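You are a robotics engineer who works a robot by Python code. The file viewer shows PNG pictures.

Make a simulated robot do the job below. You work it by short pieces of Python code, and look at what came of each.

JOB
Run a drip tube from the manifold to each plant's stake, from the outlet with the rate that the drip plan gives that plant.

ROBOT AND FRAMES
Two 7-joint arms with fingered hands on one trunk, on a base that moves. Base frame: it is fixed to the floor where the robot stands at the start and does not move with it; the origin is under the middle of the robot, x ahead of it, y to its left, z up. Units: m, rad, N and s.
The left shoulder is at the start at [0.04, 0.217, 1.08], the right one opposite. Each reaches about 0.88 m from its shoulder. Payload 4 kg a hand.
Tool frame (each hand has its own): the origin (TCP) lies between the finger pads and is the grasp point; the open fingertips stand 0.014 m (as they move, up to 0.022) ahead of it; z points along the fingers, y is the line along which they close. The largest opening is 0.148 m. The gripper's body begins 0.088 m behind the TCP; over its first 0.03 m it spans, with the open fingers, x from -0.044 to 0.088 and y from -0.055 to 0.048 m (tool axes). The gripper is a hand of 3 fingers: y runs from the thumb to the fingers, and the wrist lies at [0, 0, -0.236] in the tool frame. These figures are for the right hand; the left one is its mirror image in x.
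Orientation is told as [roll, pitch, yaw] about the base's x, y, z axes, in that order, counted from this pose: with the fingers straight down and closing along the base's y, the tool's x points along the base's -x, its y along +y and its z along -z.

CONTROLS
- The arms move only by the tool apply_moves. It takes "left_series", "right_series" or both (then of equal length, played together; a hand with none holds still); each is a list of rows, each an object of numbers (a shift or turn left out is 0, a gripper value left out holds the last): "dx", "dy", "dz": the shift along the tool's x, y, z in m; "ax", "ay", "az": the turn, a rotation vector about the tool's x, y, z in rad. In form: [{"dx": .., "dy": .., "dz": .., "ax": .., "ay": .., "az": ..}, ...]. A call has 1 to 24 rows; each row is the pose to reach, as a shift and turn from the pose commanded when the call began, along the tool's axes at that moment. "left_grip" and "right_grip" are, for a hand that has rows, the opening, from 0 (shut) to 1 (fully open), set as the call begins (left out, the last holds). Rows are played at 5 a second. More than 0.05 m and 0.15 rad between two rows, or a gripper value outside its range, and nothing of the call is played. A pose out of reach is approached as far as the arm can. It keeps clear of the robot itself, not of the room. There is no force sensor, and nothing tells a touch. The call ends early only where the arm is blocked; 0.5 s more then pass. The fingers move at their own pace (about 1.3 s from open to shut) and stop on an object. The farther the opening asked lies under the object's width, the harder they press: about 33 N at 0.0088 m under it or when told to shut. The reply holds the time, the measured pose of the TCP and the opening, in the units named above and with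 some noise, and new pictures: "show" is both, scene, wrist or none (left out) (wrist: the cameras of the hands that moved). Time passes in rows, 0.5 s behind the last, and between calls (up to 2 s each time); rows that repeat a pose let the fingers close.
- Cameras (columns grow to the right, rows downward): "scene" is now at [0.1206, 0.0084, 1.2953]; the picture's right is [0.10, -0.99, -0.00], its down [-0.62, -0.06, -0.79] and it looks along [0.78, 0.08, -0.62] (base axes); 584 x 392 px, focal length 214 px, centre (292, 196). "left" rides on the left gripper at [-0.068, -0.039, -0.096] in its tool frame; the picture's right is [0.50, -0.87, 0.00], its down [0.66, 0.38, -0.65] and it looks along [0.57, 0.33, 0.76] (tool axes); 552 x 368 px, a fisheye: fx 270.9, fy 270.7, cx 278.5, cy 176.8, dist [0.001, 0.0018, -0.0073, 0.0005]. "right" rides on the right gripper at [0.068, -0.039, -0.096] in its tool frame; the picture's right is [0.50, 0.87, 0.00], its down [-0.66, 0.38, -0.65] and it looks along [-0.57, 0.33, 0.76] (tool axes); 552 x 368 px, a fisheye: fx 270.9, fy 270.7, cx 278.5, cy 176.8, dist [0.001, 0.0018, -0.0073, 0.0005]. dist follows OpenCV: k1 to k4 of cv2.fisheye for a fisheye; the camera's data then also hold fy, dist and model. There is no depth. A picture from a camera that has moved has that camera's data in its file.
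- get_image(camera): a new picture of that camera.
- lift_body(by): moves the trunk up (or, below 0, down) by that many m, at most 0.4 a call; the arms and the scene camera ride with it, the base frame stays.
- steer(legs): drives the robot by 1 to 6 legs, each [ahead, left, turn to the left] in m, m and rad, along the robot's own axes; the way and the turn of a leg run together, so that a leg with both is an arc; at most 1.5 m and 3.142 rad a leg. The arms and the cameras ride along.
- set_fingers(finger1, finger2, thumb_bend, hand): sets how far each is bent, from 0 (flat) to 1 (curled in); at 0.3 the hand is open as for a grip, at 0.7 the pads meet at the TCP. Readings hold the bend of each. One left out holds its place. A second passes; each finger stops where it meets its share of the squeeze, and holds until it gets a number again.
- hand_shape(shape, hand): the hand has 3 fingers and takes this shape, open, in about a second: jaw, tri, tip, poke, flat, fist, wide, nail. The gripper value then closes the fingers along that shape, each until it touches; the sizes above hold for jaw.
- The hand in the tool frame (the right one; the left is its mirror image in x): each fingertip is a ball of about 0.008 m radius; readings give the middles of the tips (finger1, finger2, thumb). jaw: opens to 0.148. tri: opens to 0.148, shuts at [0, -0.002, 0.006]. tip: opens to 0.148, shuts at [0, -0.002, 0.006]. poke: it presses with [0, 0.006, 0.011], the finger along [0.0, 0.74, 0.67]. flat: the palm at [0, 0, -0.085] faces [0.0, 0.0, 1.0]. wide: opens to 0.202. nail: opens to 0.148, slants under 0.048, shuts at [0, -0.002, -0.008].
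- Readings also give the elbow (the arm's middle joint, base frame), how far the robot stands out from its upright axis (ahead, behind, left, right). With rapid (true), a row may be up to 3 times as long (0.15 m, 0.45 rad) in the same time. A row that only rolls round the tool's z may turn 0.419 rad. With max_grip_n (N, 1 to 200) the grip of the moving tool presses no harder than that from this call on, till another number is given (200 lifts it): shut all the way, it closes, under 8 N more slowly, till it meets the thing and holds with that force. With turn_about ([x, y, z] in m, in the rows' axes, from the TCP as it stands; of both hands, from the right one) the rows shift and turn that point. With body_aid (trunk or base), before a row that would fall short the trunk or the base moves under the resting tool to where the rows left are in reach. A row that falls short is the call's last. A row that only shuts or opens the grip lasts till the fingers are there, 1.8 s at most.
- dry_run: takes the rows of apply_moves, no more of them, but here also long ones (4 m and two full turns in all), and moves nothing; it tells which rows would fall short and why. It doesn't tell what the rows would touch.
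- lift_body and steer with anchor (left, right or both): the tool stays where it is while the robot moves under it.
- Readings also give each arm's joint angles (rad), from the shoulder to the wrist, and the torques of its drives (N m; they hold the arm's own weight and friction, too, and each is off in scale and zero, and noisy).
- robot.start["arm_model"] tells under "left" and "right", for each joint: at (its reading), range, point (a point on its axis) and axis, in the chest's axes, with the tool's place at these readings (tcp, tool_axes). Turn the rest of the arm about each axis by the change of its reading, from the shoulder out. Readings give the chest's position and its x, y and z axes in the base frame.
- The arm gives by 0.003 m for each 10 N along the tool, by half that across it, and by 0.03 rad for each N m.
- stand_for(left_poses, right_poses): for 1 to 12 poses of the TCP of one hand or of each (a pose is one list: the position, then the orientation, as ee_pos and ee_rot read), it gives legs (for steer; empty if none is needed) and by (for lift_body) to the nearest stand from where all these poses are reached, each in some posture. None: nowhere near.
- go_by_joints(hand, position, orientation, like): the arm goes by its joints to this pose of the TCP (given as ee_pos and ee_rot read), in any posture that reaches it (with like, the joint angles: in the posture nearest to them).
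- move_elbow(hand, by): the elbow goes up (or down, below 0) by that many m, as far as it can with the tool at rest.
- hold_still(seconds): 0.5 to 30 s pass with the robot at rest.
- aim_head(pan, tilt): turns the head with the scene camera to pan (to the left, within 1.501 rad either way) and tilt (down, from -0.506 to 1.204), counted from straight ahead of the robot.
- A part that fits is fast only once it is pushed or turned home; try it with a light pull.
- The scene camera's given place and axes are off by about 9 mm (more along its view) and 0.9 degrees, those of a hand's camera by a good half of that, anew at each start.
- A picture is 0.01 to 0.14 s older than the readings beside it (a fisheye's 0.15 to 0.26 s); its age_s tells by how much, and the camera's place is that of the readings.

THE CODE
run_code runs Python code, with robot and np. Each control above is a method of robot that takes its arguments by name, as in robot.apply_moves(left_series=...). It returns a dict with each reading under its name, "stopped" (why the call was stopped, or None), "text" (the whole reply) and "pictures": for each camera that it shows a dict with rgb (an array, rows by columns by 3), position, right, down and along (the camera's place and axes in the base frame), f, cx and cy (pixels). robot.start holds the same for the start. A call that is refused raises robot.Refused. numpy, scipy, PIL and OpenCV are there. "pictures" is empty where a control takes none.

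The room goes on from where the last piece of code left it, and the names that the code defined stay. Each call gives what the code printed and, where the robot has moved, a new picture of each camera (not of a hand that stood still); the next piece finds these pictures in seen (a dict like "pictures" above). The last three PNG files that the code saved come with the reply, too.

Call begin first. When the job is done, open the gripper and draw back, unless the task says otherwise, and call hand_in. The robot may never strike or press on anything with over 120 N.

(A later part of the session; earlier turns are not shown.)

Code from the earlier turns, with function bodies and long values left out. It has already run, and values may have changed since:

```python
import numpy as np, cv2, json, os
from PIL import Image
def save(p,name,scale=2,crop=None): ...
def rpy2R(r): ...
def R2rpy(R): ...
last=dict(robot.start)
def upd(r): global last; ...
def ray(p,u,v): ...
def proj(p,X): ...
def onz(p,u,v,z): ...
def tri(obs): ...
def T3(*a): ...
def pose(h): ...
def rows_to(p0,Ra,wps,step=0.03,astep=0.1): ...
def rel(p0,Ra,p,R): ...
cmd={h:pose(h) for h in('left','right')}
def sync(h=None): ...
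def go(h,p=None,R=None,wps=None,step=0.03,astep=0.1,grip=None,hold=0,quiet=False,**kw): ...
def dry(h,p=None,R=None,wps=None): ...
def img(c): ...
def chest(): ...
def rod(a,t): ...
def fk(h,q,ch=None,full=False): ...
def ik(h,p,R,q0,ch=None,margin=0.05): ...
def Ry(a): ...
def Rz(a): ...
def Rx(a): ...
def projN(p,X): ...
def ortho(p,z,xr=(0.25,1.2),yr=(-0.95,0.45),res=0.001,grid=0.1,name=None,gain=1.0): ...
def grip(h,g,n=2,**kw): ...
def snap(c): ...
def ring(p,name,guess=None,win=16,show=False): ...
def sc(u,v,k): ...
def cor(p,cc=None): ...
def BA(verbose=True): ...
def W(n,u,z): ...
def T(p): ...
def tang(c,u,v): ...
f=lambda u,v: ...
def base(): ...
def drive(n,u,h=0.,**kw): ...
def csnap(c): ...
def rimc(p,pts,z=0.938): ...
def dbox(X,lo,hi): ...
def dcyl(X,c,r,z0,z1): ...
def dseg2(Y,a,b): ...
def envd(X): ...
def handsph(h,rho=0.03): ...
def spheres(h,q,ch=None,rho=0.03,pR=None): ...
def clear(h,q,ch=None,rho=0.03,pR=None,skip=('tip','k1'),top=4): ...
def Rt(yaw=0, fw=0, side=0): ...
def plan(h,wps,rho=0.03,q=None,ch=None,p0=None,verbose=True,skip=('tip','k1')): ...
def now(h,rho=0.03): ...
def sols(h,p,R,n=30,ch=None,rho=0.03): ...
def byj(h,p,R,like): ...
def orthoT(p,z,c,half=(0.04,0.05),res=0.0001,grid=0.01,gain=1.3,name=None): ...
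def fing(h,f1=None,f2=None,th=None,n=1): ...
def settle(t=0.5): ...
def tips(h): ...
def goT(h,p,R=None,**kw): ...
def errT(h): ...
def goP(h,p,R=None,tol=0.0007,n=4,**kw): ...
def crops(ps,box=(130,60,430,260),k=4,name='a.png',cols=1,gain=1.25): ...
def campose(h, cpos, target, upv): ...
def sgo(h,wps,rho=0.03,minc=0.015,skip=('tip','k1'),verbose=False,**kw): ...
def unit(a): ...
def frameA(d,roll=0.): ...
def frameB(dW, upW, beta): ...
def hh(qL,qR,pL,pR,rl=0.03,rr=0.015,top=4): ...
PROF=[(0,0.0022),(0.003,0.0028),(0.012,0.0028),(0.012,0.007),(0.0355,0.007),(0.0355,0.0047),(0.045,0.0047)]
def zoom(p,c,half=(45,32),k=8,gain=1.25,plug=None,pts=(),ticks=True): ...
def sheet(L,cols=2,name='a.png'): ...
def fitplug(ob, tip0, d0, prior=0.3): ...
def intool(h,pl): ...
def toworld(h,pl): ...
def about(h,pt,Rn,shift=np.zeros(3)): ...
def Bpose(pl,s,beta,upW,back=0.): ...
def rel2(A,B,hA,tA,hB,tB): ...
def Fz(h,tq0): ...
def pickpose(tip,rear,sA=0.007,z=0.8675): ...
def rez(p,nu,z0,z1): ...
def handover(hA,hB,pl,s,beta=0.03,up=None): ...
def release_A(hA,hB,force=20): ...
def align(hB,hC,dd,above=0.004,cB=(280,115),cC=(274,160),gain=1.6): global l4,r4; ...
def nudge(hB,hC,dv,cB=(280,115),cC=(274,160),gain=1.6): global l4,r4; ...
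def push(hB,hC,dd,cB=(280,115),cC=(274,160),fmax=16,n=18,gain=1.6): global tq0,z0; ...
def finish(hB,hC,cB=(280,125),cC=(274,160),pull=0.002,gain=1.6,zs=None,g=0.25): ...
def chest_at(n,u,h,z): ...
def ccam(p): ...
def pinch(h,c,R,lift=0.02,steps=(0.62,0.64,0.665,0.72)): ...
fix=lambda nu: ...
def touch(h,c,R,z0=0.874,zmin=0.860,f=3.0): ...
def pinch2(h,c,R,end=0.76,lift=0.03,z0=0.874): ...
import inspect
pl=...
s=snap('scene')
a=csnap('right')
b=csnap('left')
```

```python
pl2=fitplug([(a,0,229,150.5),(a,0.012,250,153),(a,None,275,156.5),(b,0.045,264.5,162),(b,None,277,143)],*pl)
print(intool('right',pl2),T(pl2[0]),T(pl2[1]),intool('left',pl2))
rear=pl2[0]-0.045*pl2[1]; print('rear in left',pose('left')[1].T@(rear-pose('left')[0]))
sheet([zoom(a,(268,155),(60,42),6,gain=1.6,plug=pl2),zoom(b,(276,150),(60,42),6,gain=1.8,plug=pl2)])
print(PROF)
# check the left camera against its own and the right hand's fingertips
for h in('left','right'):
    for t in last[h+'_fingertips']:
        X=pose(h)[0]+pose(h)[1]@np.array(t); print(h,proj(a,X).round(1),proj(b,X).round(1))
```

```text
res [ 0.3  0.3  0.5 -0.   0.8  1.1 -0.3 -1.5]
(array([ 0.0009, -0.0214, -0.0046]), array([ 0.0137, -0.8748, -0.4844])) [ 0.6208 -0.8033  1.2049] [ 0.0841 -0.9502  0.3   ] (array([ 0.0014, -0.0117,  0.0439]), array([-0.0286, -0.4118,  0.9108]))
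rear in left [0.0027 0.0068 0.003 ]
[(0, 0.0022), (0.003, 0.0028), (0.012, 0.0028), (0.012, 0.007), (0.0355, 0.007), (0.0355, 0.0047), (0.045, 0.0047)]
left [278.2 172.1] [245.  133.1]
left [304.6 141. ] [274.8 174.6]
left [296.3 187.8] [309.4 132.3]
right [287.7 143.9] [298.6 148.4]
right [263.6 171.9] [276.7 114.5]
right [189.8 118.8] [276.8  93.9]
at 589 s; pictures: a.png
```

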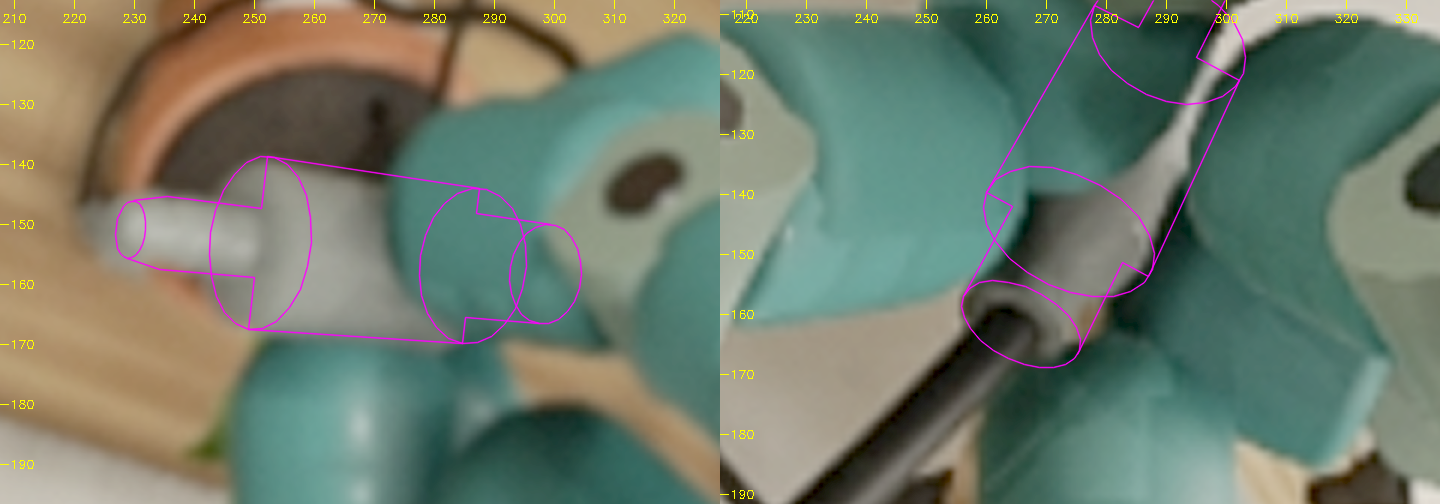

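```python
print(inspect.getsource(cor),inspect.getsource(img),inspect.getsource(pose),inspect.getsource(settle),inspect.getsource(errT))
def asnap(c,n=5):
    L=[snap(c) for i in range(n)]; q=dict(L[-1])
    q['rgb']=np.mean([p['rgb'] for p in L],0).round().astype(np.uint8)
    q['position']=np.mean([p['position'] for p in L],0)
    M=np.mean([[p['right'],p['down'],p['along']] for p in L],0); U,_,V=np.linalg.svd(M); q['right'],q['down'],q['along']=U@V
    print(c,'cam scatter mm',np.std([p['position'] for p in L],0)*1000)
    return cor(q)
go('left',quiet=True,grip=0.28,hold=2); settle(1)
b1=asnap('left'); a=asnap('right')
sheet([zoom(a,(268,155),(60,42),6,gain=1.6,plug=pl2),zoom(b1,(276,150),(60,42),6,gain=1.8,plug=pl2),zoom(a,(268,155),(60,42),6,gain=1.6),zoom(b1,(276,150),(60,42),6,gain=1.8)])
print(last['right_fingertips'])
```

```text
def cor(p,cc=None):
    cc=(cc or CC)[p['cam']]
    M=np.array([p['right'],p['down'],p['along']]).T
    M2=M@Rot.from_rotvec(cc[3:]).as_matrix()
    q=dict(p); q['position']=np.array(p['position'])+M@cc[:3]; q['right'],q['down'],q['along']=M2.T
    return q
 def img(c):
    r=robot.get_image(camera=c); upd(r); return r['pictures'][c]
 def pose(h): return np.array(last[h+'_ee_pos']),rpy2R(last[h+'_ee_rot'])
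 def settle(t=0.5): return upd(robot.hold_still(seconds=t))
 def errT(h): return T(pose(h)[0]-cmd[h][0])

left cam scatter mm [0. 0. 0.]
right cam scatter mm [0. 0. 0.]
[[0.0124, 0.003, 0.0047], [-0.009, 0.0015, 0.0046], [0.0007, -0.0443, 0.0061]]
at 592 s; pictures: scene, left, a.png
```

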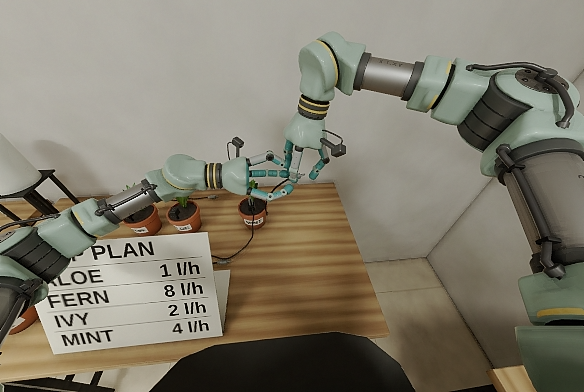

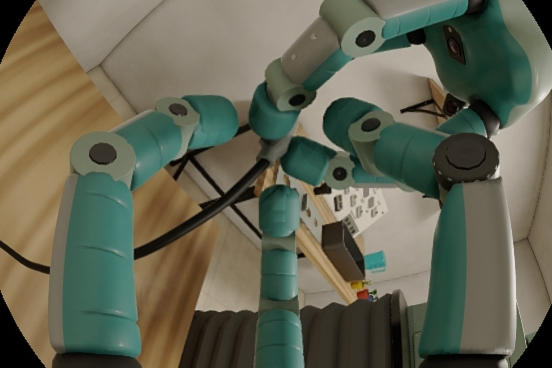

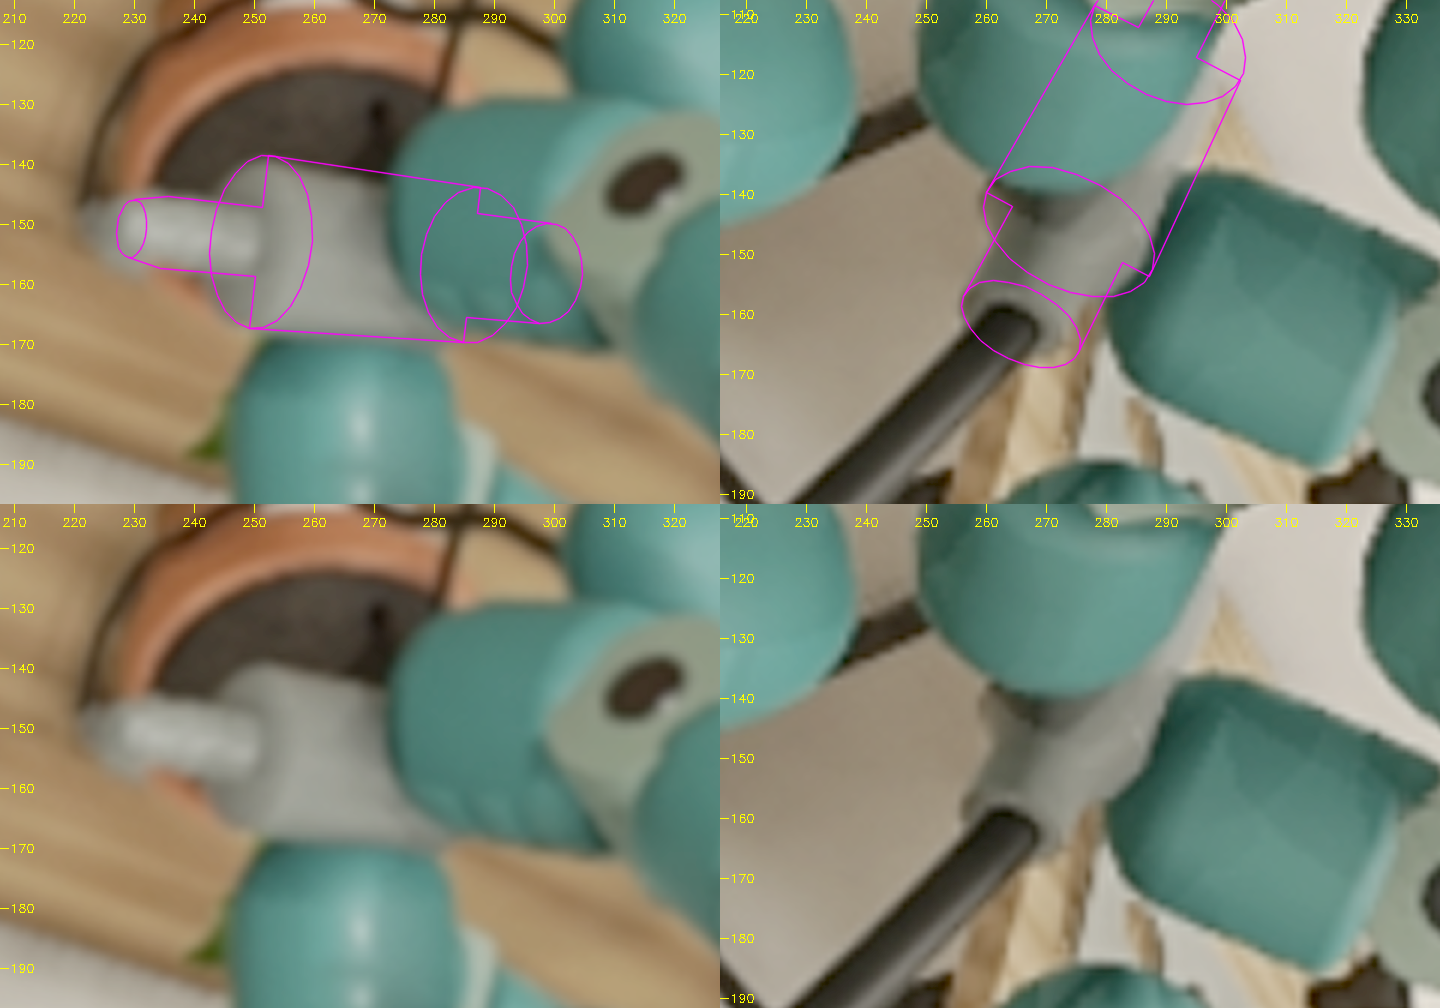

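```python
print(errT('left'),errT('right'))
b1=ccam(snap('left')); a=ccam(snap('right')); c1=cmd['left']
p,R=cmd['left']
sgo('left',[(p-R[:,2]*0.04,R)],step=0.01); settle()
b2=ccam(snap('left')); print(errT('left'))
rear=pl2[0]-0.045*pl2[1]
sheet([zoom(b1,(270,155),(36,28),10,gain=1.8),zoom(b2,proj(b2,rear)+[5,-7],(36,28),10,gain=1.8,pts=[rear])]); print(proj(b2,rear))
```

```text
[ 0.0009 -0.0003 -0.0003] [-0.0004 -0.0015 -0.0004]
left [ 0.6166 -0.718   1.2048] err [0.0002 0.0004 0.0014] q [1.154, 0.703, -1.203, 1.663, -0.85, 0.773, -1.433] way (0.041, 'sign', 'fore2') now (0.049, 'sign', 'fore2')
[0.0004 0.0003 0.0015]
[269.7413 117.8913]
at 593 s; pictures: scene, left, a.png
```

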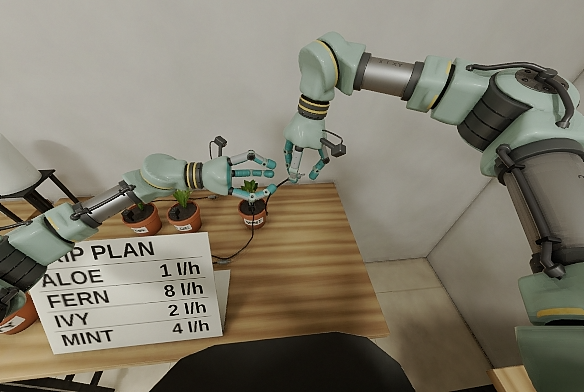

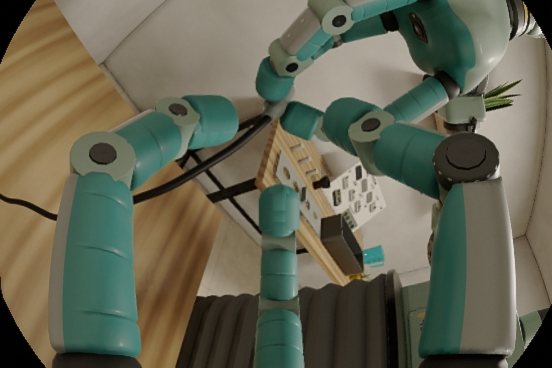

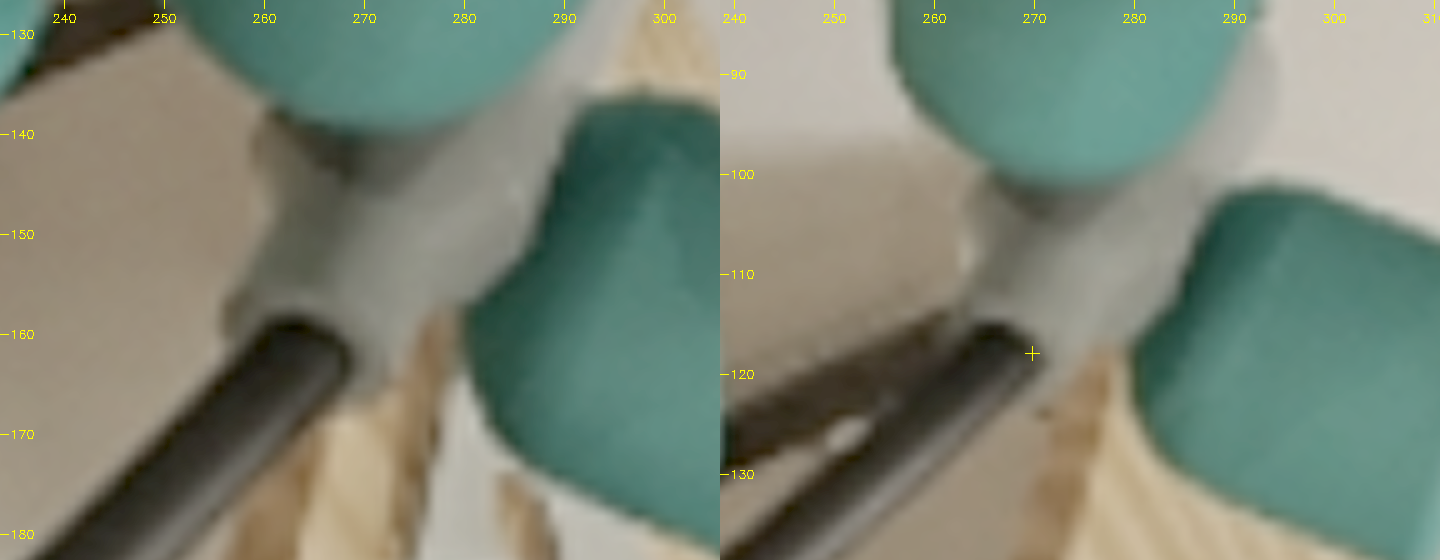

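```python
X,e=tri([(b1,263.8,161.7),(b2,266.8,117.7)]); print(c1[1].T@(X-c1[0]),e,T(X),T(rear))
pl3=fitplug([(a,0,229,150.5),(a,0.012,250,153),(a,None,275,156.5),(b1,0.045,263.8,161.7),(b2,0.045,266.8,117.7),(b1,0.0355,272.5,146.5),(b2,0.0355,274,108)],*pl2)
print(T(pl3[0]),T(pl3[1]),T(pl3[0]-0.045*pl3[1]),c1[1].T@(pl3[0]-0.045*pl3[1]-c1[0]),c1[1].T@pl3[1])
sheet([zoom(a,(268,155),(60,42),6,gain=1.6,plug=pl3),zoom(b1,(276,140),(60,42),6,gain=1.8,plug=pl3),zoom(b2,(276,100),(60,42),6,gain=1.8,plug=pl3)])
```

```text
[0.0013 0.0084 0.0038] [array([-0.6, -0. ]), array([0.5, 0. ])] [ 0.6176 -0.761   1.19  ] [ 0.617  -0.7606  1.1914]
res [ 0.3  0.  -0.4  0.1  0.1 -0.4 -0.1  0.6 -0.1 -0.3  0.4  0.3 -0.2]
[ 0.6194 -0.8034  1.2046] [ 0.0387 -0.9468  0.3194] [ 0.6176 -0.7608  1.1902] [0.0012 0.0082 0.0036] [ 0.0184 -0.4249  0.905 ]
at 593 s; pictures: a.png
```

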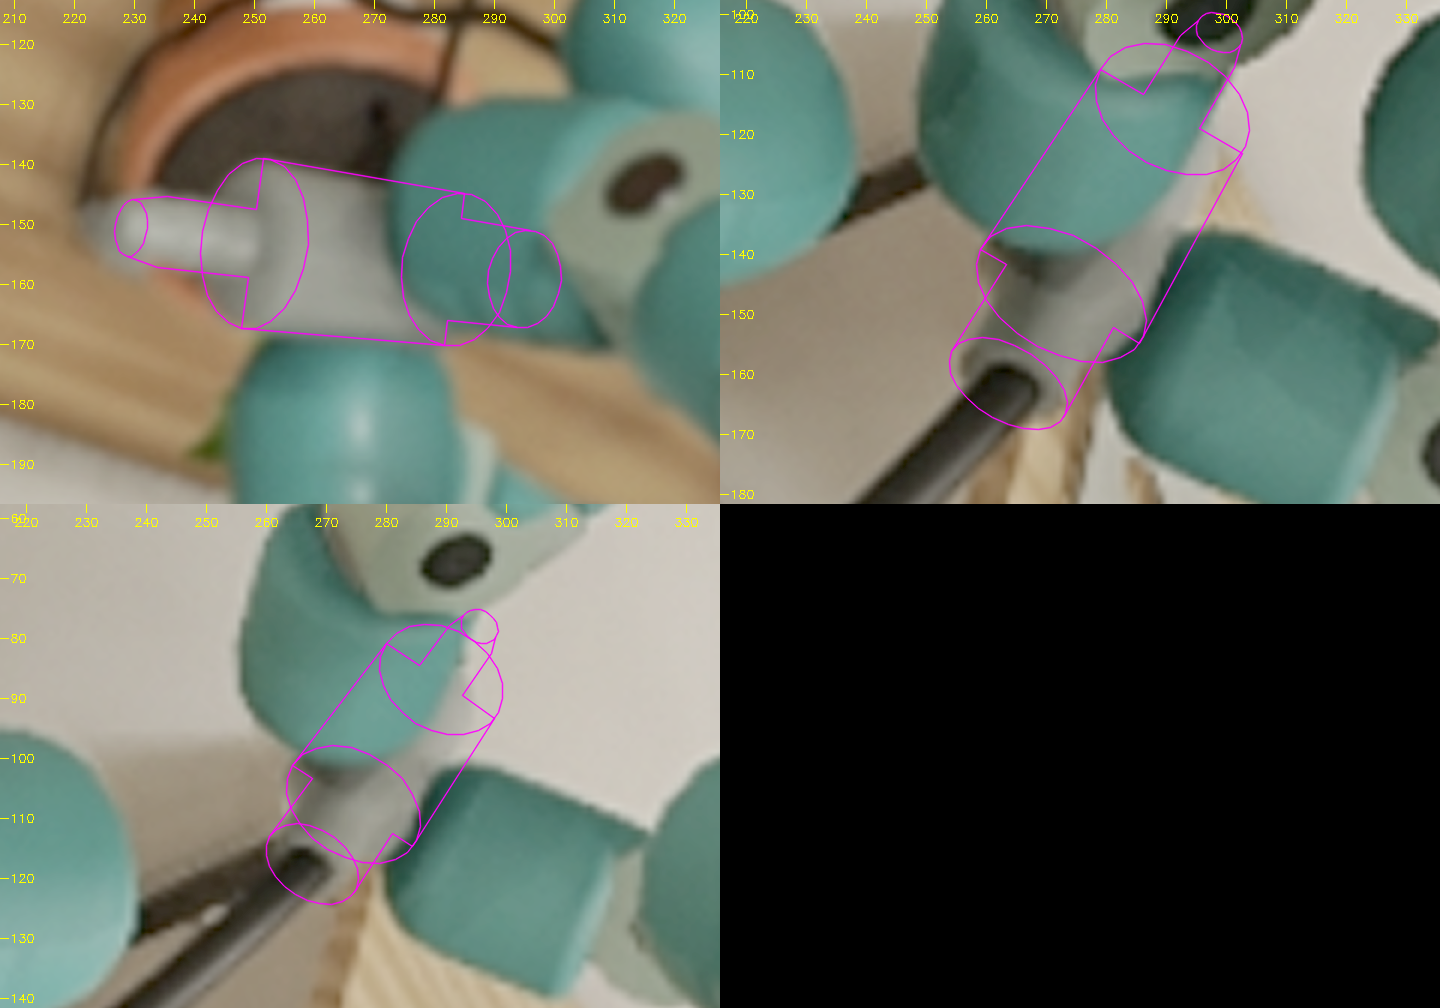

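```python
pA,RA=cmd['right']; plA=(RA.T@(pl3[0]-pA),RA.T@pl3[1]); print(plA)
RA2=frameA([0.08,-0.90,-0.40])
sgo('right',[about('right',[0,0.003,0.006],RA2,np.array([0,0,0.012]))],step=0.004,astep=0.04); settle()
pA,RA=cmd['right']; pl=(pA+RA@plA[0],RA@plA[1]); print(T(pl[0]),T(pl[1]))
up=np.cross(RA[:,0],pl[1]); up*=np.sign(up[2])
pB,RB=Bpose(pl,0.030,0.12,up)
sgo('left',[(pB-RB[:,2]*0.025,RB)],step=0.01); settle(); b2=ccam(snap('left'))
sgo('left',[(pB,RB)],step=0.005); settle(); b1=ccam(snap('left')); a=ccam(snap('right'))
sheet([zoom(a,(268,155),(60,42),6,gain=1.6,plug=pl),zoom(b1,(276,150),(60,42),6,gain=1.8,plug=pl),zoom(b2,(276,120),(60,42),6,gain=1.8,plug=pl),zoom(b1,(276,150),(60,42),6,gain=1.8)])
print(last['right_fingertips'])
```

```text
(array([ 0.0031, -0.0228, -0.0044]), array([ 0.0606, -0.8602, -0.5064]))
right [ 0.6193 -0.7824  1.2166] err [-0.0007 -0.0014  0.0006] q [1.754, 0.518, -1.508, 1.501, -1.677, 1.681, 1.965] way (0.239, 'sign', 'k2') now (0.248, 'sign', 'k2')
[ 0.619  -0.8038  1.2108] [ 0.0274 -0.993   0.1148]
left [ 0.6174 -0.7334  1.2075] err [ 0.0004 -0.0003  0.0014] q [1.065, 0.637, -1.115, 1.613, -0.794, 0.81, -1.562] way (0.019, 'sign', 'fore2') now (0.023, 'sign', 'fore2')
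Traceback (most recent call last):
  File "code96", line 8, in <module>
    sgo('left',[(pB,RB)],step=0.005); settle(); b1=ccam(snap('left')); a=ccam(snap('right'))
    ~~~^^^^^^^^^^^^^^^^^^^^^^^^^^^^^
  File "code32", line 8, in sgo
    raise Exception('not moved: clearance %s ik %.3f q %s'%(worst,em,q.round(2)))
Exception: not moved: clearance (0.014, 'sign', 'fore2') ik 0.000 q [ 1.07  0.58 -1.14  1.58 -0.8   0.78 -1.55]
at 598 s; pictures: scene, right, left
```

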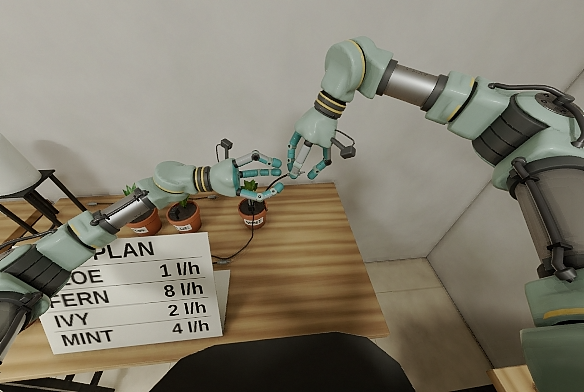

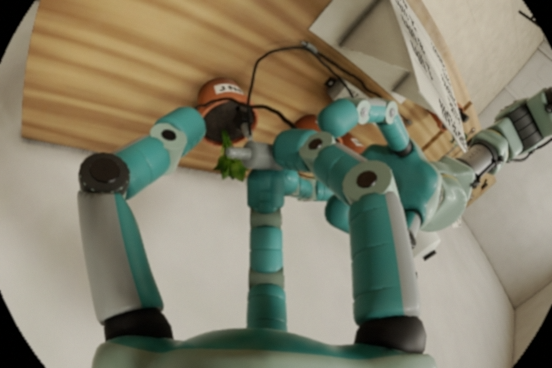

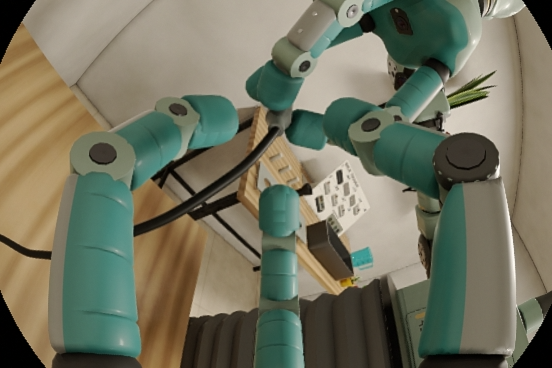

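```python
dz=np.array([0,0,0.015])
go('left',cmd['left'][0]+dz,quiet=True,step=0.005); go('right',cmd['right'][0]+dz,quiet=True,step=0.004)
cl=cmd['left']; upd(robot.move_elbow(hand='left',by=0.05)); settle(); print(errT('left'),last['left_joint angles'],T(last['left_elbow']))
sync(); print(T(cmd['left'][0]-cl[0]))
```

```text
[-0.0005  0.0008 -0.0002] [1.288, 0.691, -1.436, 1.625, -0.365, 0.712, -1.82] [ 0.4168 -0.2935  1.2448]
[-0.0005  0.0008 -0.0002]
at 604 s; pictures: scene, right, left
```

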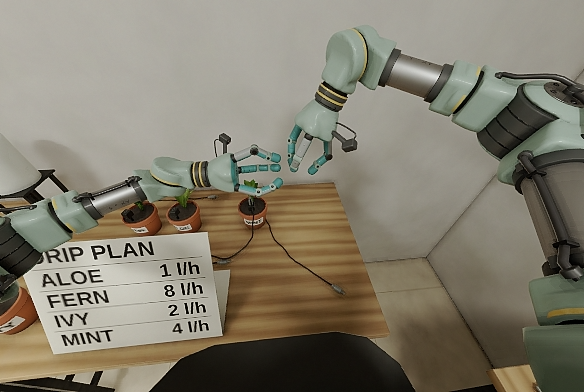

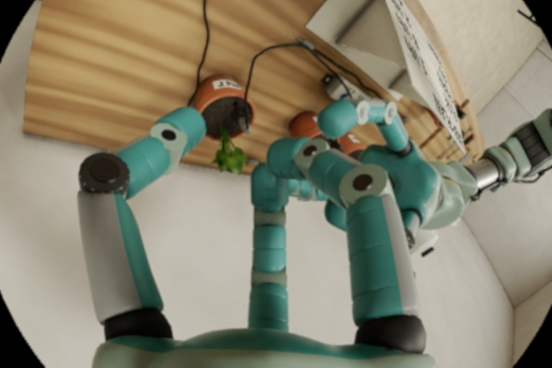

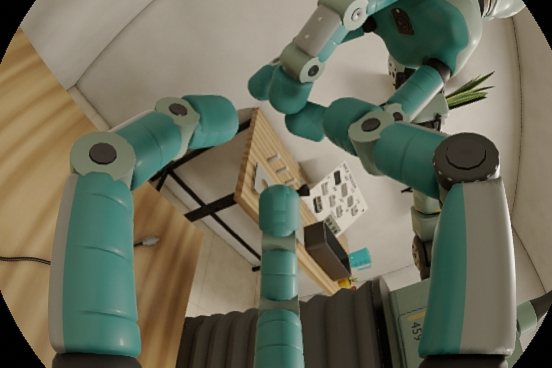

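```python
print(errT('left'),errT('right'))
print(clear('left',last['left_joint angles'],None,0.03,pose('left'),('tip','k1'))[:3])
```

```text
[0. 0. 0.] [0. 0. 0.]
[(0.058, 'sign', 'wrist2'), (0.131, 'strut', 'wrist2'), (0.187, 'mint_plant', 'k2')]
at 604 s; pictures: none, as the robot has not moved
```

```python
p,R=cmd['left']; sgo('left',[(p-R[:,2]*0.04,R)],step=0.02)
L=[]
def shot():
    settle(); print(last['right_gripper_width'],last['right_bend'],last['right_fingertips']); L.append(zoom(snap('right'),(275,165),(120,84),3))
fing('right',0.66,0.66,0.5); shot()
upd(robot.hand_shape(shape='nail',hand='right')); 
go('right',quiet=True,grip=0.17,hold=4); shot()
go('right',quiet=True,grip=0.06,hold=4); shot()
fing('right',th=0.5); shot()
fing('right',0.68,0.68); shot()
sheet(L)
print(last['text'][:1500])
```

```text
left [ 0.6149 -0.6913  1.2226] err [-0.0003  0.0011  0.0014] q [1.292, 0.773, -1.442, 1.623, -0.356, 0.806, -1.873] way (0.056, 'sign', 'wrist2') now (0.058, 'sign', 'wrist2')
[0.66, 0.66, 0.5] [[0.0126, 0.0066, 0.0056], [-0.0133, 0.0075, 0.0054], [0.0007, -0.0443, 0.0061]]
0.039 [0.66, 0.66, 0.5] [[0.0126, 0.0066, 0.0056], [-0.0133, 0.0075, 0.0054], [0.0007, -0.0443, 0.0061]]
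0.0246 [0.68, 0.68, 0.57] [[0.0169, 0.0097, -0.0087], [-0.0171, 0.0103, -0.0076], [-0.0003, -0.0216, -0.0073]]
0.0082 [0.73, 0.73, 0.61] [[0.0101, 0.0059, -0.0079], [-0.0111, 0.0058, -0.0084], [0.0001, -0.0122, -0.0077]]
[0.73, 0.73, 0.41] [[0.0101, 0.0059, -0.0079], [-0.0111, 0.0058, -0.0084], [-0.0002, -0.036, -0.0001]]
0.0283 [0.73, 0.73, 0.41] [[0.0101, 0.0059, -0.0079], [-0.0111, 0.0058, -0.0084], [-0.0002, -0.036, -0.0001]]
[0.68, 0.68, 0.5] [[0.0102, 0.006, 0.0069], [-0.0095, 0.0056, 0.0061], [0.0001, -0.0377, 0.0029]]
0.0369 [0.68, 0.68, 0.5] [[0.0102, 0.006, 0.0069], [-0.0095, 0.0056, 0.0061], [0.0005, -0.0452, 0.0058]]
taken
at 616 s; pictures: scene, right, left, a.png
```

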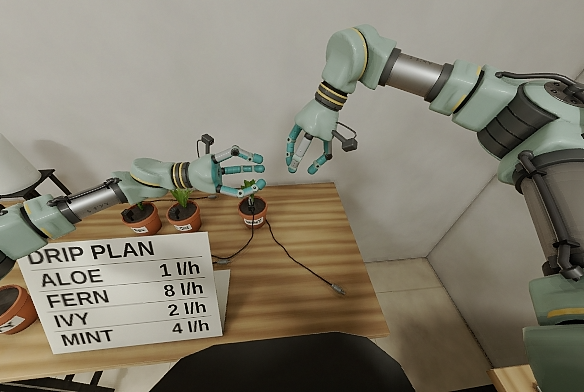

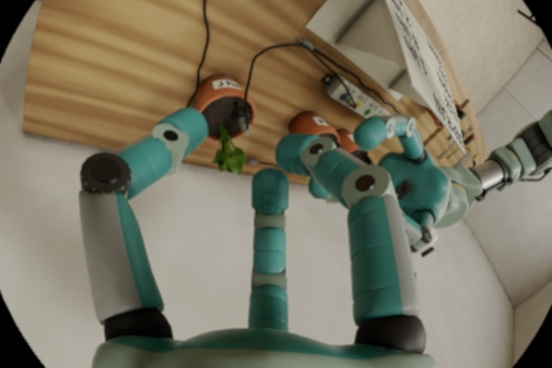

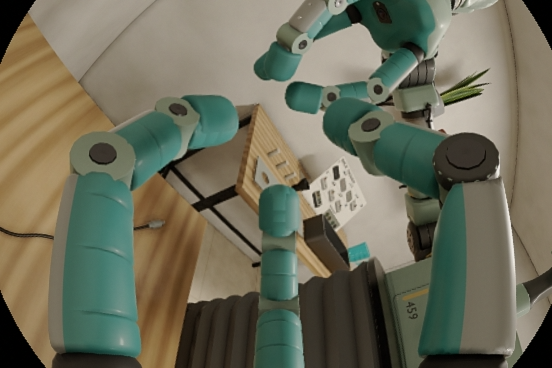

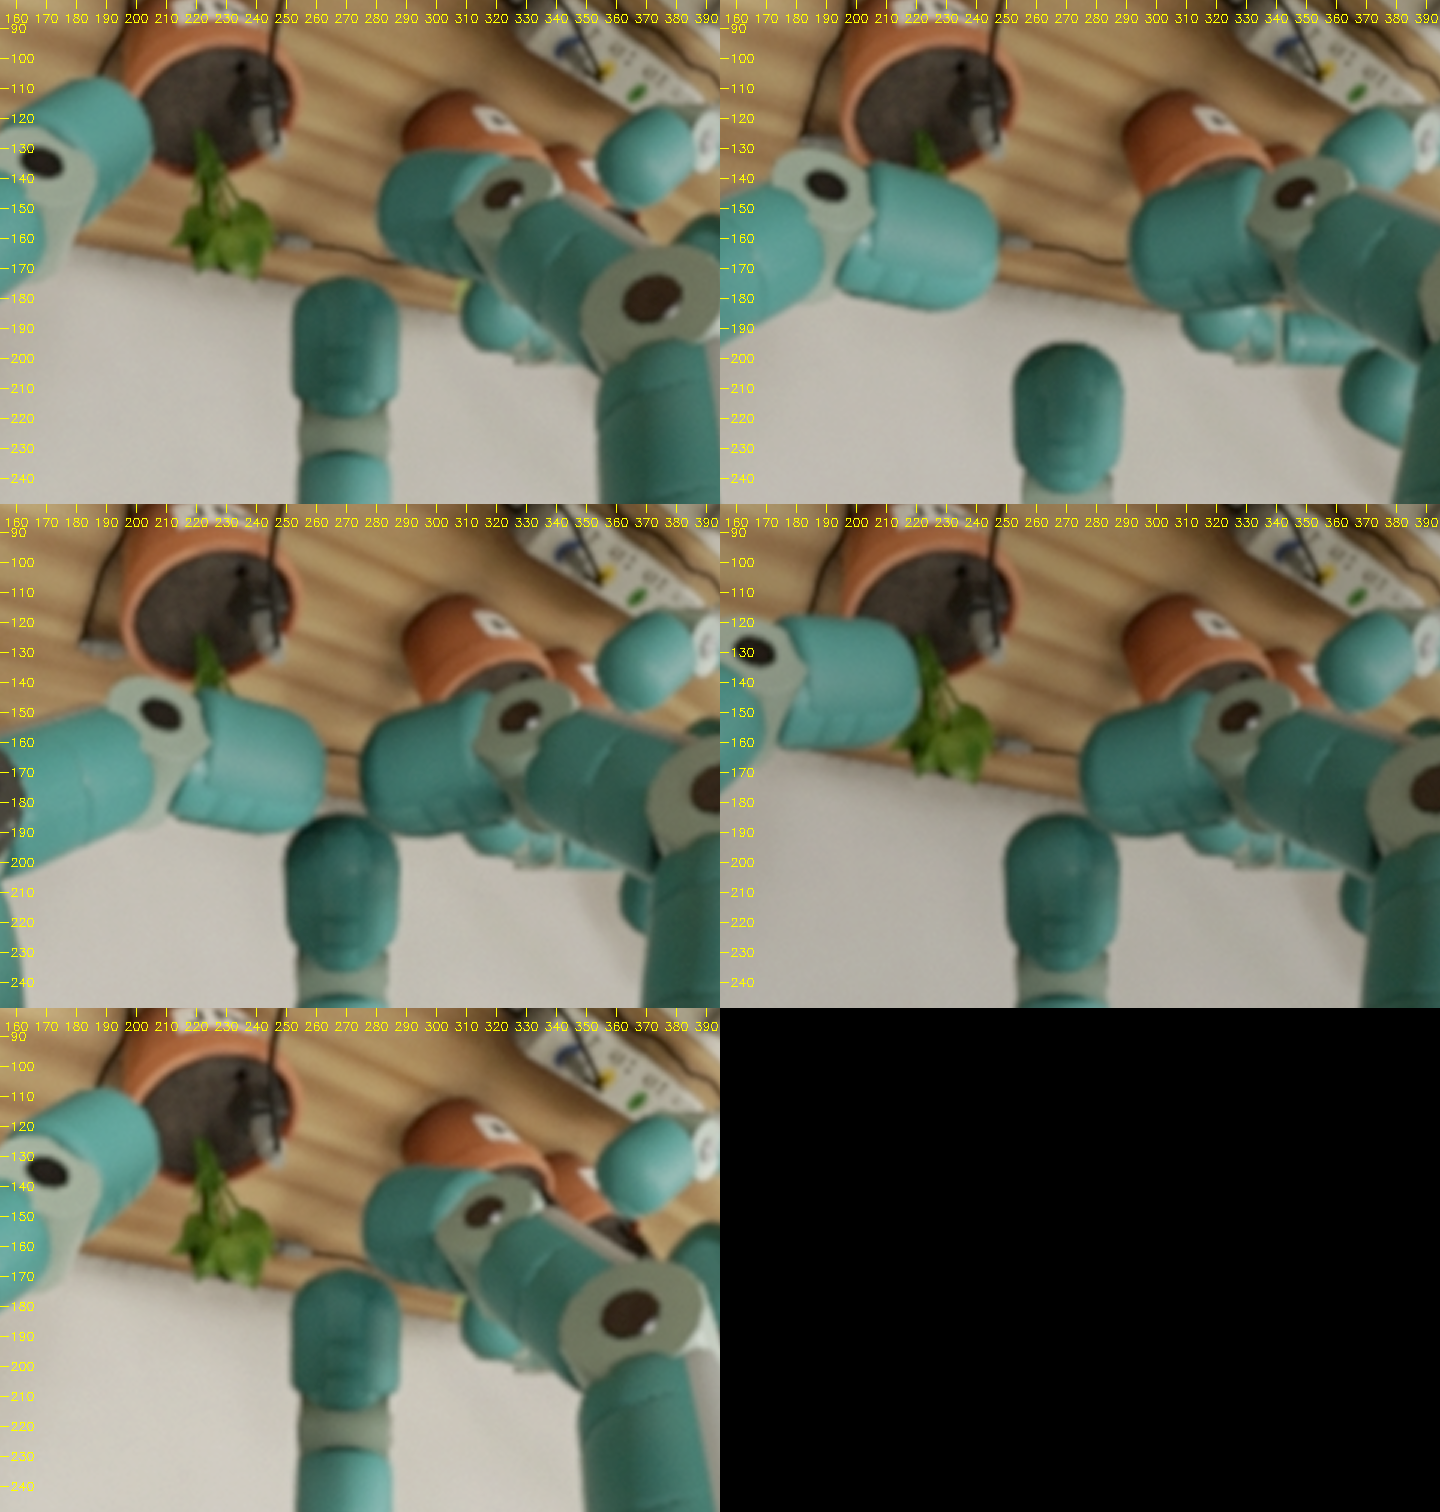

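```python
s=csnap('scene'); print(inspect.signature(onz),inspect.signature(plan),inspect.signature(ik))
Image.fromarray(orthoT(s,0.859,(0.62,-0.8),(0.25,0.25),res=0.0005,grid=0.05)).save('a.png')
print([j['range'] for j in robot.start['arm_model']['right']['joints']] if 'joints' in robot.start['arm_model']['right'] else robot.start['arm_model']['right'])
```

```text
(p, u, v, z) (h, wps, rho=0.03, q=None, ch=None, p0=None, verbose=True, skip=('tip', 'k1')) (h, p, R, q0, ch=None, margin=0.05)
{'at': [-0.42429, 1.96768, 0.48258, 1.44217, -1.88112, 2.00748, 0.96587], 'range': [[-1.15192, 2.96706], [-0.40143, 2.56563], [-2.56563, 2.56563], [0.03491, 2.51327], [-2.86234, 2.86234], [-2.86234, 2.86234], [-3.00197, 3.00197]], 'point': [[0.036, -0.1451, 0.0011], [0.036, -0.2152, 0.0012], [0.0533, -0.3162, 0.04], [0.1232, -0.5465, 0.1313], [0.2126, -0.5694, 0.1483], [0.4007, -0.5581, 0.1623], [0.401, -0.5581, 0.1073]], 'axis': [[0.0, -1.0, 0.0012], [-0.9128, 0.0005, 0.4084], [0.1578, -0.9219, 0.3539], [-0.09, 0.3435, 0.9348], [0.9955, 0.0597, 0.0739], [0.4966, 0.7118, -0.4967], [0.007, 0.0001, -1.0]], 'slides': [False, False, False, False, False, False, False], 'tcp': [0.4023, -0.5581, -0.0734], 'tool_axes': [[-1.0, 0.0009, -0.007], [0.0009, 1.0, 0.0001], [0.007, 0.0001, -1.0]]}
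at 616 s; pictures: a.png
```

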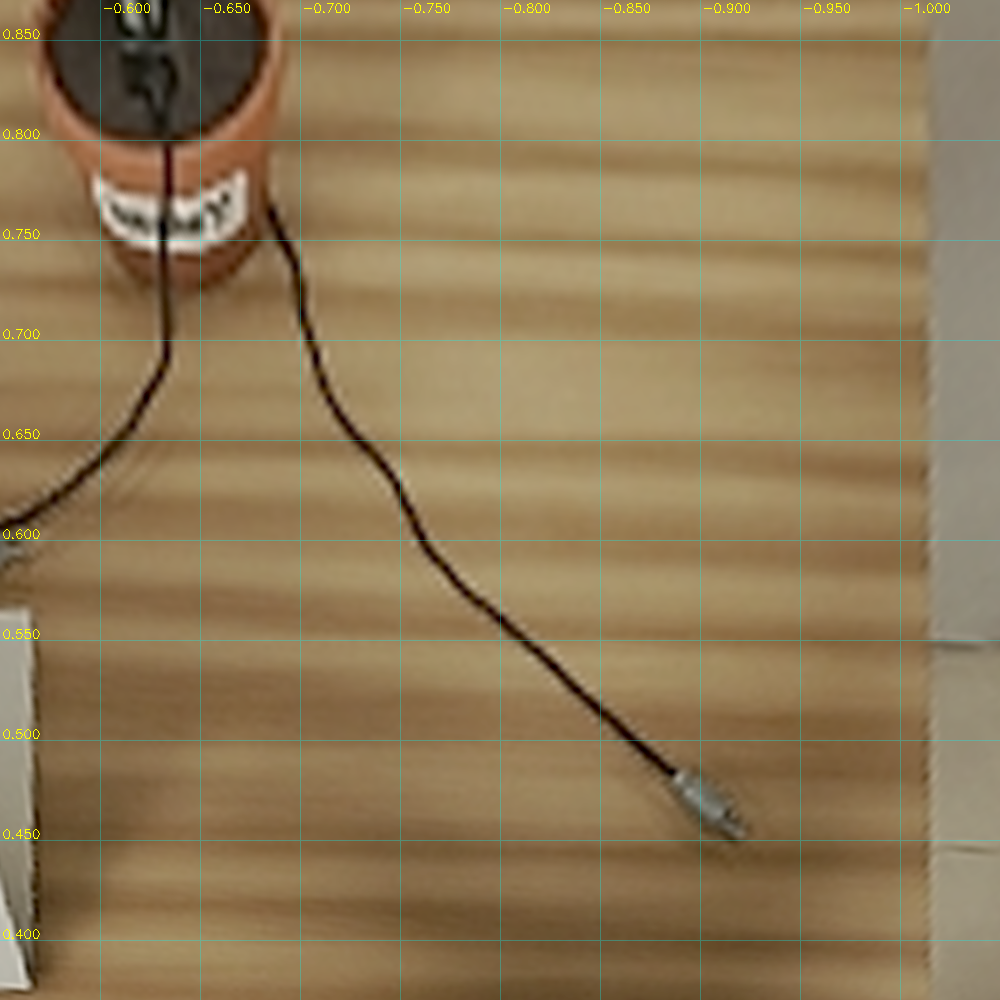

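```python
yaw=-0.72
wps=[(W(0.55,-0.86,1.15),Rt(-0.3)),(W(0.468,-0.907,0.96),Rt(yaw)),(W(0.468,-0.907,0.885),Rt(yaw))]
plan('right',wps)
```

```text
[ 0.55 -0.86  1.15] ik 0.000 q [ 1.84  0.59 -1.74  1.87 -1.92  1.79  2.56] elb [ 0.43 -1.11  1.4 ] 
   way [(0.249, 'sign', 'k2'), (0.271, 'mint_plant', 'k2'), (0.294, 'mint_stake', 'k2')] end [(0.254, 'sign', 'k2'), (0.286, 'mint_plant', 'k2')]
[ 0.468 -0.907  0.96 ] ik 0.000 q [ 1.06  0.78 -1.36  2.15 -2.62  2.    2.95] elb [ 0.37 -1.17  1.19] 
   way [(0.135, 'table', 'k2'), (0.28, 'sign', 'k2'), (0.316, 'mint', 'k2')] end [(0.135, 'table', 'k2'), (0.28, 'sign', 'k2')]
[ 0.468 -0.907  0.885] ik 0.000 q [ 0.91  0.75 -1.39  2.02 -2.71  1.84  2.95] elb [ 0.35 -1.16  1.15] 
   way [(0.06, 'table', 'k2'), (0.276, 'sign', 'wrist'), (0.305, 'mint', 'palm')] end [(0.06, 'table', 'k2'), (0.276, 'sign', 'wrist')]
at 616 s; pictures: none, as the robot has not moved
```

```python
drive(0.07,-0.74,-0.25)
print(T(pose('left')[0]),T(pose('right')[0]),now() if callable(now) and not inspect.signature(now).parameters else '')
upd(robot.hand_shape(shape='nail',hand='right'))
go('right',quiet=True,grip=0.22,hold=2,max_grip_n=200)
sgo('right',[(W(0.5,-0.92,1.12),Rt(-0.5)),(W(0.468,-0.907,0.96),Rt(yaw)),(W(0.468,-0.907,0.882),Rt(yaw))]); settle()
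print(last['right_fingertips'],last['right_gripper_width'])
r6=ccam(snap('right')); orthoT(r6,0.861,(0.468,-0.907),(0.035,0.04),name='a.png');
```

```text
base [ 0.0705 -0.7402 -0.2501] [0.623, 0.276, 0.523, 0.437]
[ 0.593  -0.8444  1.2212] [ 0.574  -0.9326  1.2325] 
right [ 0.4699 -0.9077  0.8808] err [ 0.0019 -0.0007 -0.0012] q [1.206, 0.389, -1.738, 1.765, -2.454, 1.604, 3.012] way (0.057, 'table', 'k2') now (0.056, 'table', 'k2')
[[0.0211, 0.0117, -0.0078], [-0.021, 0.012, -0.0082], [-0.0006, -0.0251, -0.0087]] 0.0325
at 626 s; pictures: scene, right, left, a.png
```

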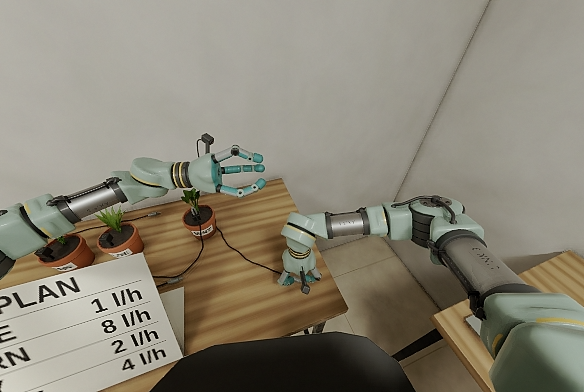

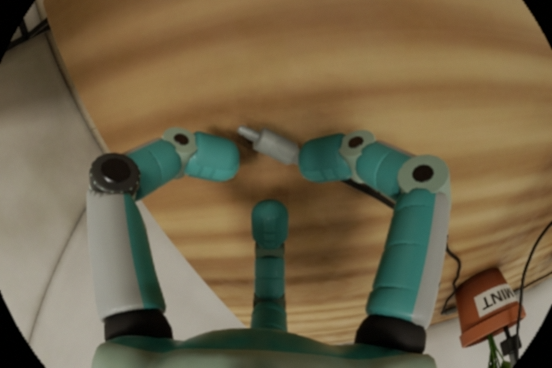

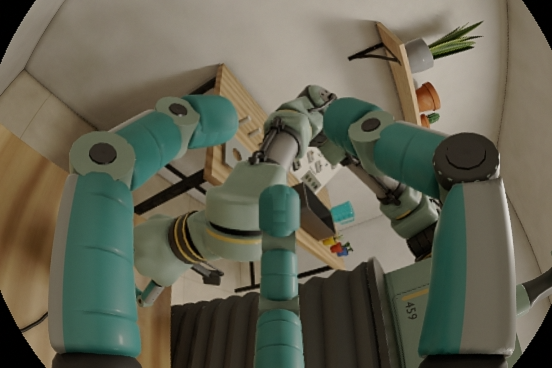

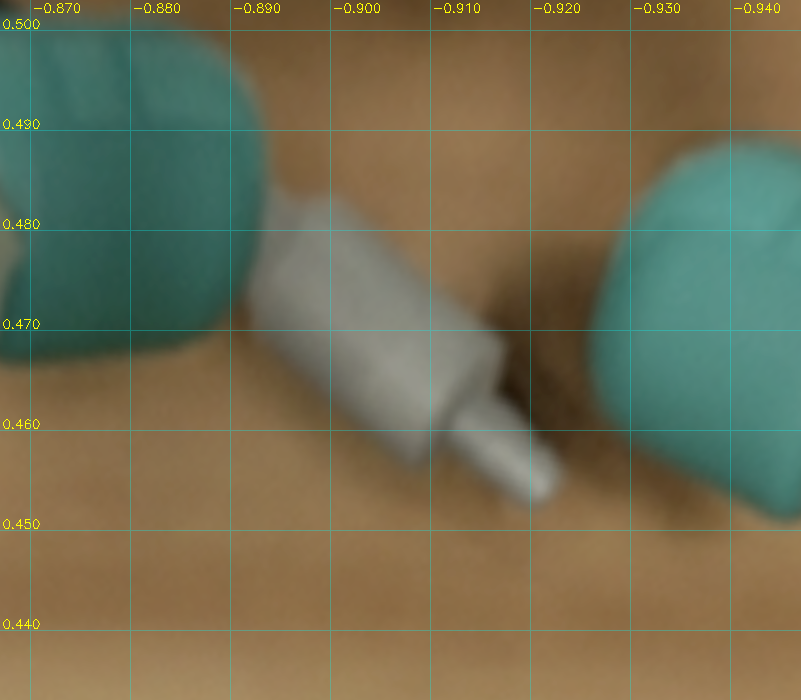

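```python
face=np.array([0.4625,-0.9125]); d=unit(np.array([-0.668,-0.744])); sA=0.008
c=face+d*(0.008-sA); yaw=-0.66
z,F=touch('right',c,Rt(yaw),z0=0.862,zmin=0.846,f=2.5)
print(last['right_joint angles'],last['right_fingertips'])
r6=ccam(snap('right')); orthoT(r6,0.859,c,(0.03,0.035),name='a.png');
```

```text
[(0.859, 2.4), (0.858, -0.5), (0.857, 0.2), (0.856, 0.9), (0.855, 0.9), (0.854, 1.2), (0.853, 1.0), (0.852, 1.4), (0.851, 1.9), (0.85, 2.5)] [0.857  0.8572 0.8578]
[1.152, 0.393, -1.761, 1.724, -2.478, 1.546, 2.958] [[0.0211, 0.0117, -0.0078], [-0.021, 0.012, -0.0082], [-0.0006, -0.0251, -0.0087]]
at 634 s; pictures: scene, right, a.png
```

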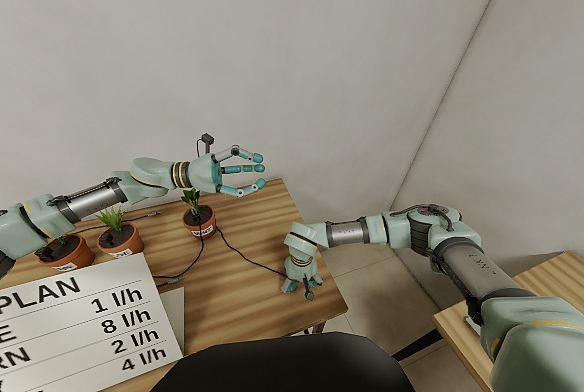

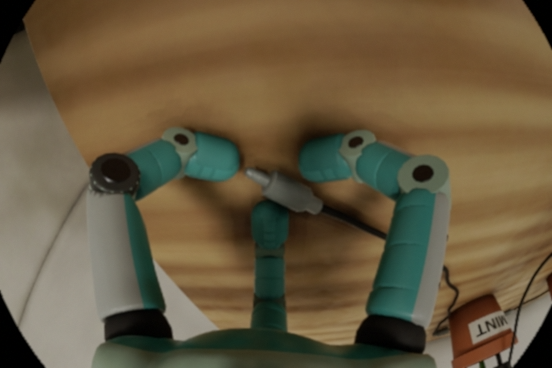

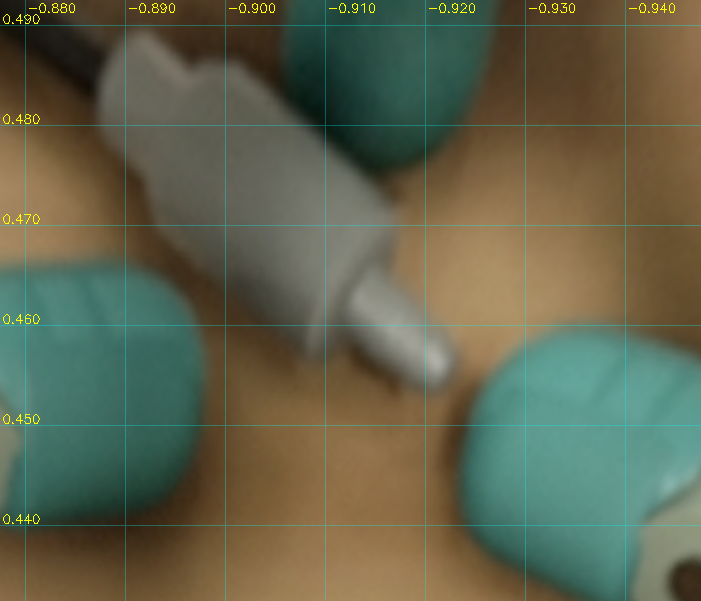

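```python
h='right'; t0=np.array(last[h+'_joint torques'])
for i in range(6):
    go(h,cmd[h][0]-[0,0,0.001],quiet=True,hold=1); F=Fz(h,t0); print(round(cmd[h][0][2],4),errT(h),F.round(1),last[h+'_fingertips'])
    if F[2]>3.5: break
r6=ccam(snap('right')); orthoT(r6,0.859,c,(0.03,0.035),name='a.png');
```

```text
0.849 [ 0.0005 -0.0015  0.    ] [ 0.8  0.7 -0.6] [[0.0211, 0.0117, -0.0078], [-0.0213, 0.0125, -0.0083], [0.0005, -0.0245, -0.0081]]
0.848 [ 0.0006 -0.001   0.0008] [ 0.  -0.9  3.3] [[0.0211, 0.0117, -0.0078], [-0.0217, 0.0118, -0.0087], [0.0005, -0.0245, -0.0081]]
0.847 [ 0.0003 -0.0007  0.0026] [-0.7 -0.5  6. ] [[0.0212, 0.0117, -0.0076], [-0.021, 0.0122, -0.0081], [0.0005, -0.0245, -0.0081]]
at 636 s; pictures: scene, a.png
```

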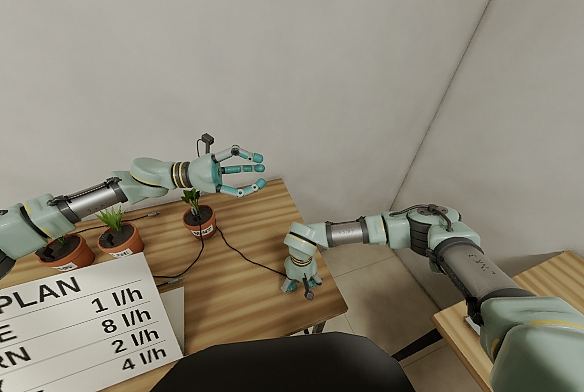

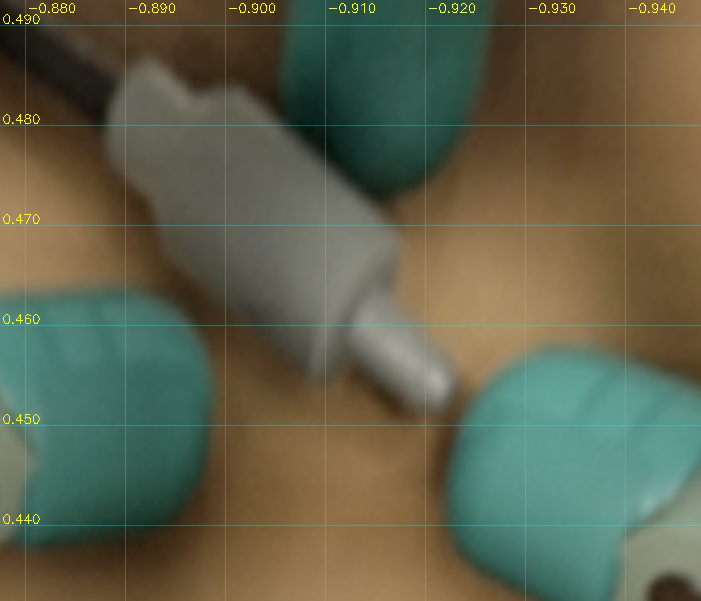

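```python
go(h,W(c[0],c[1],0.8488),quiet=True,hold=1)
L=[]
def shot(h='right'):
    print(last[h+'_gripper_width'],last[h+'_bend'],last[h+'_fingertips']); L.append(zoom(snap(h),(278,178),(60,42),6,gain=1.6))
shot()
go(h,quiet=True,grip=0.12,hold=3,max_grip_n=10); settle(); shot()
go(h,quiet=True,grip=0.0,hold=5,max_grip_n=10); settle(); shot()
go(h,W(c[0],c[1],0.862),quiet=True,step=0.006); settle(); shot()
sheet(L)
```

```text
0.0326 [0.66, 0.66, 0.55] [[0.0195, 0.012, -0.0081], [-0.021, 0.0122, -0.0081], [0.0005, -0.0245, -0.0081]]
0.0185 [0.72, 0.72, 0.58] [[0.0127, 0.008, -0.0083], [-0.0124, 0.0084, -0.01], [0.0, -0.0159, -0.0091]]
0.0169 [0.72, 0.72, 0.59] [[0.0118, 0.0069, -0.0106], [-0.014, 0.0079, -0.0101], [0.0, -0.0152, -0.0096]]
0.0162 [0.72, 0.72, 0.59] [[0.0117, 0.0072, -0.0084], [-0.0134, 0.0068, -0.0089], [0.0, -0.0152, -0.0096]]
at 641 s; pictures: scene, right, a.png
```

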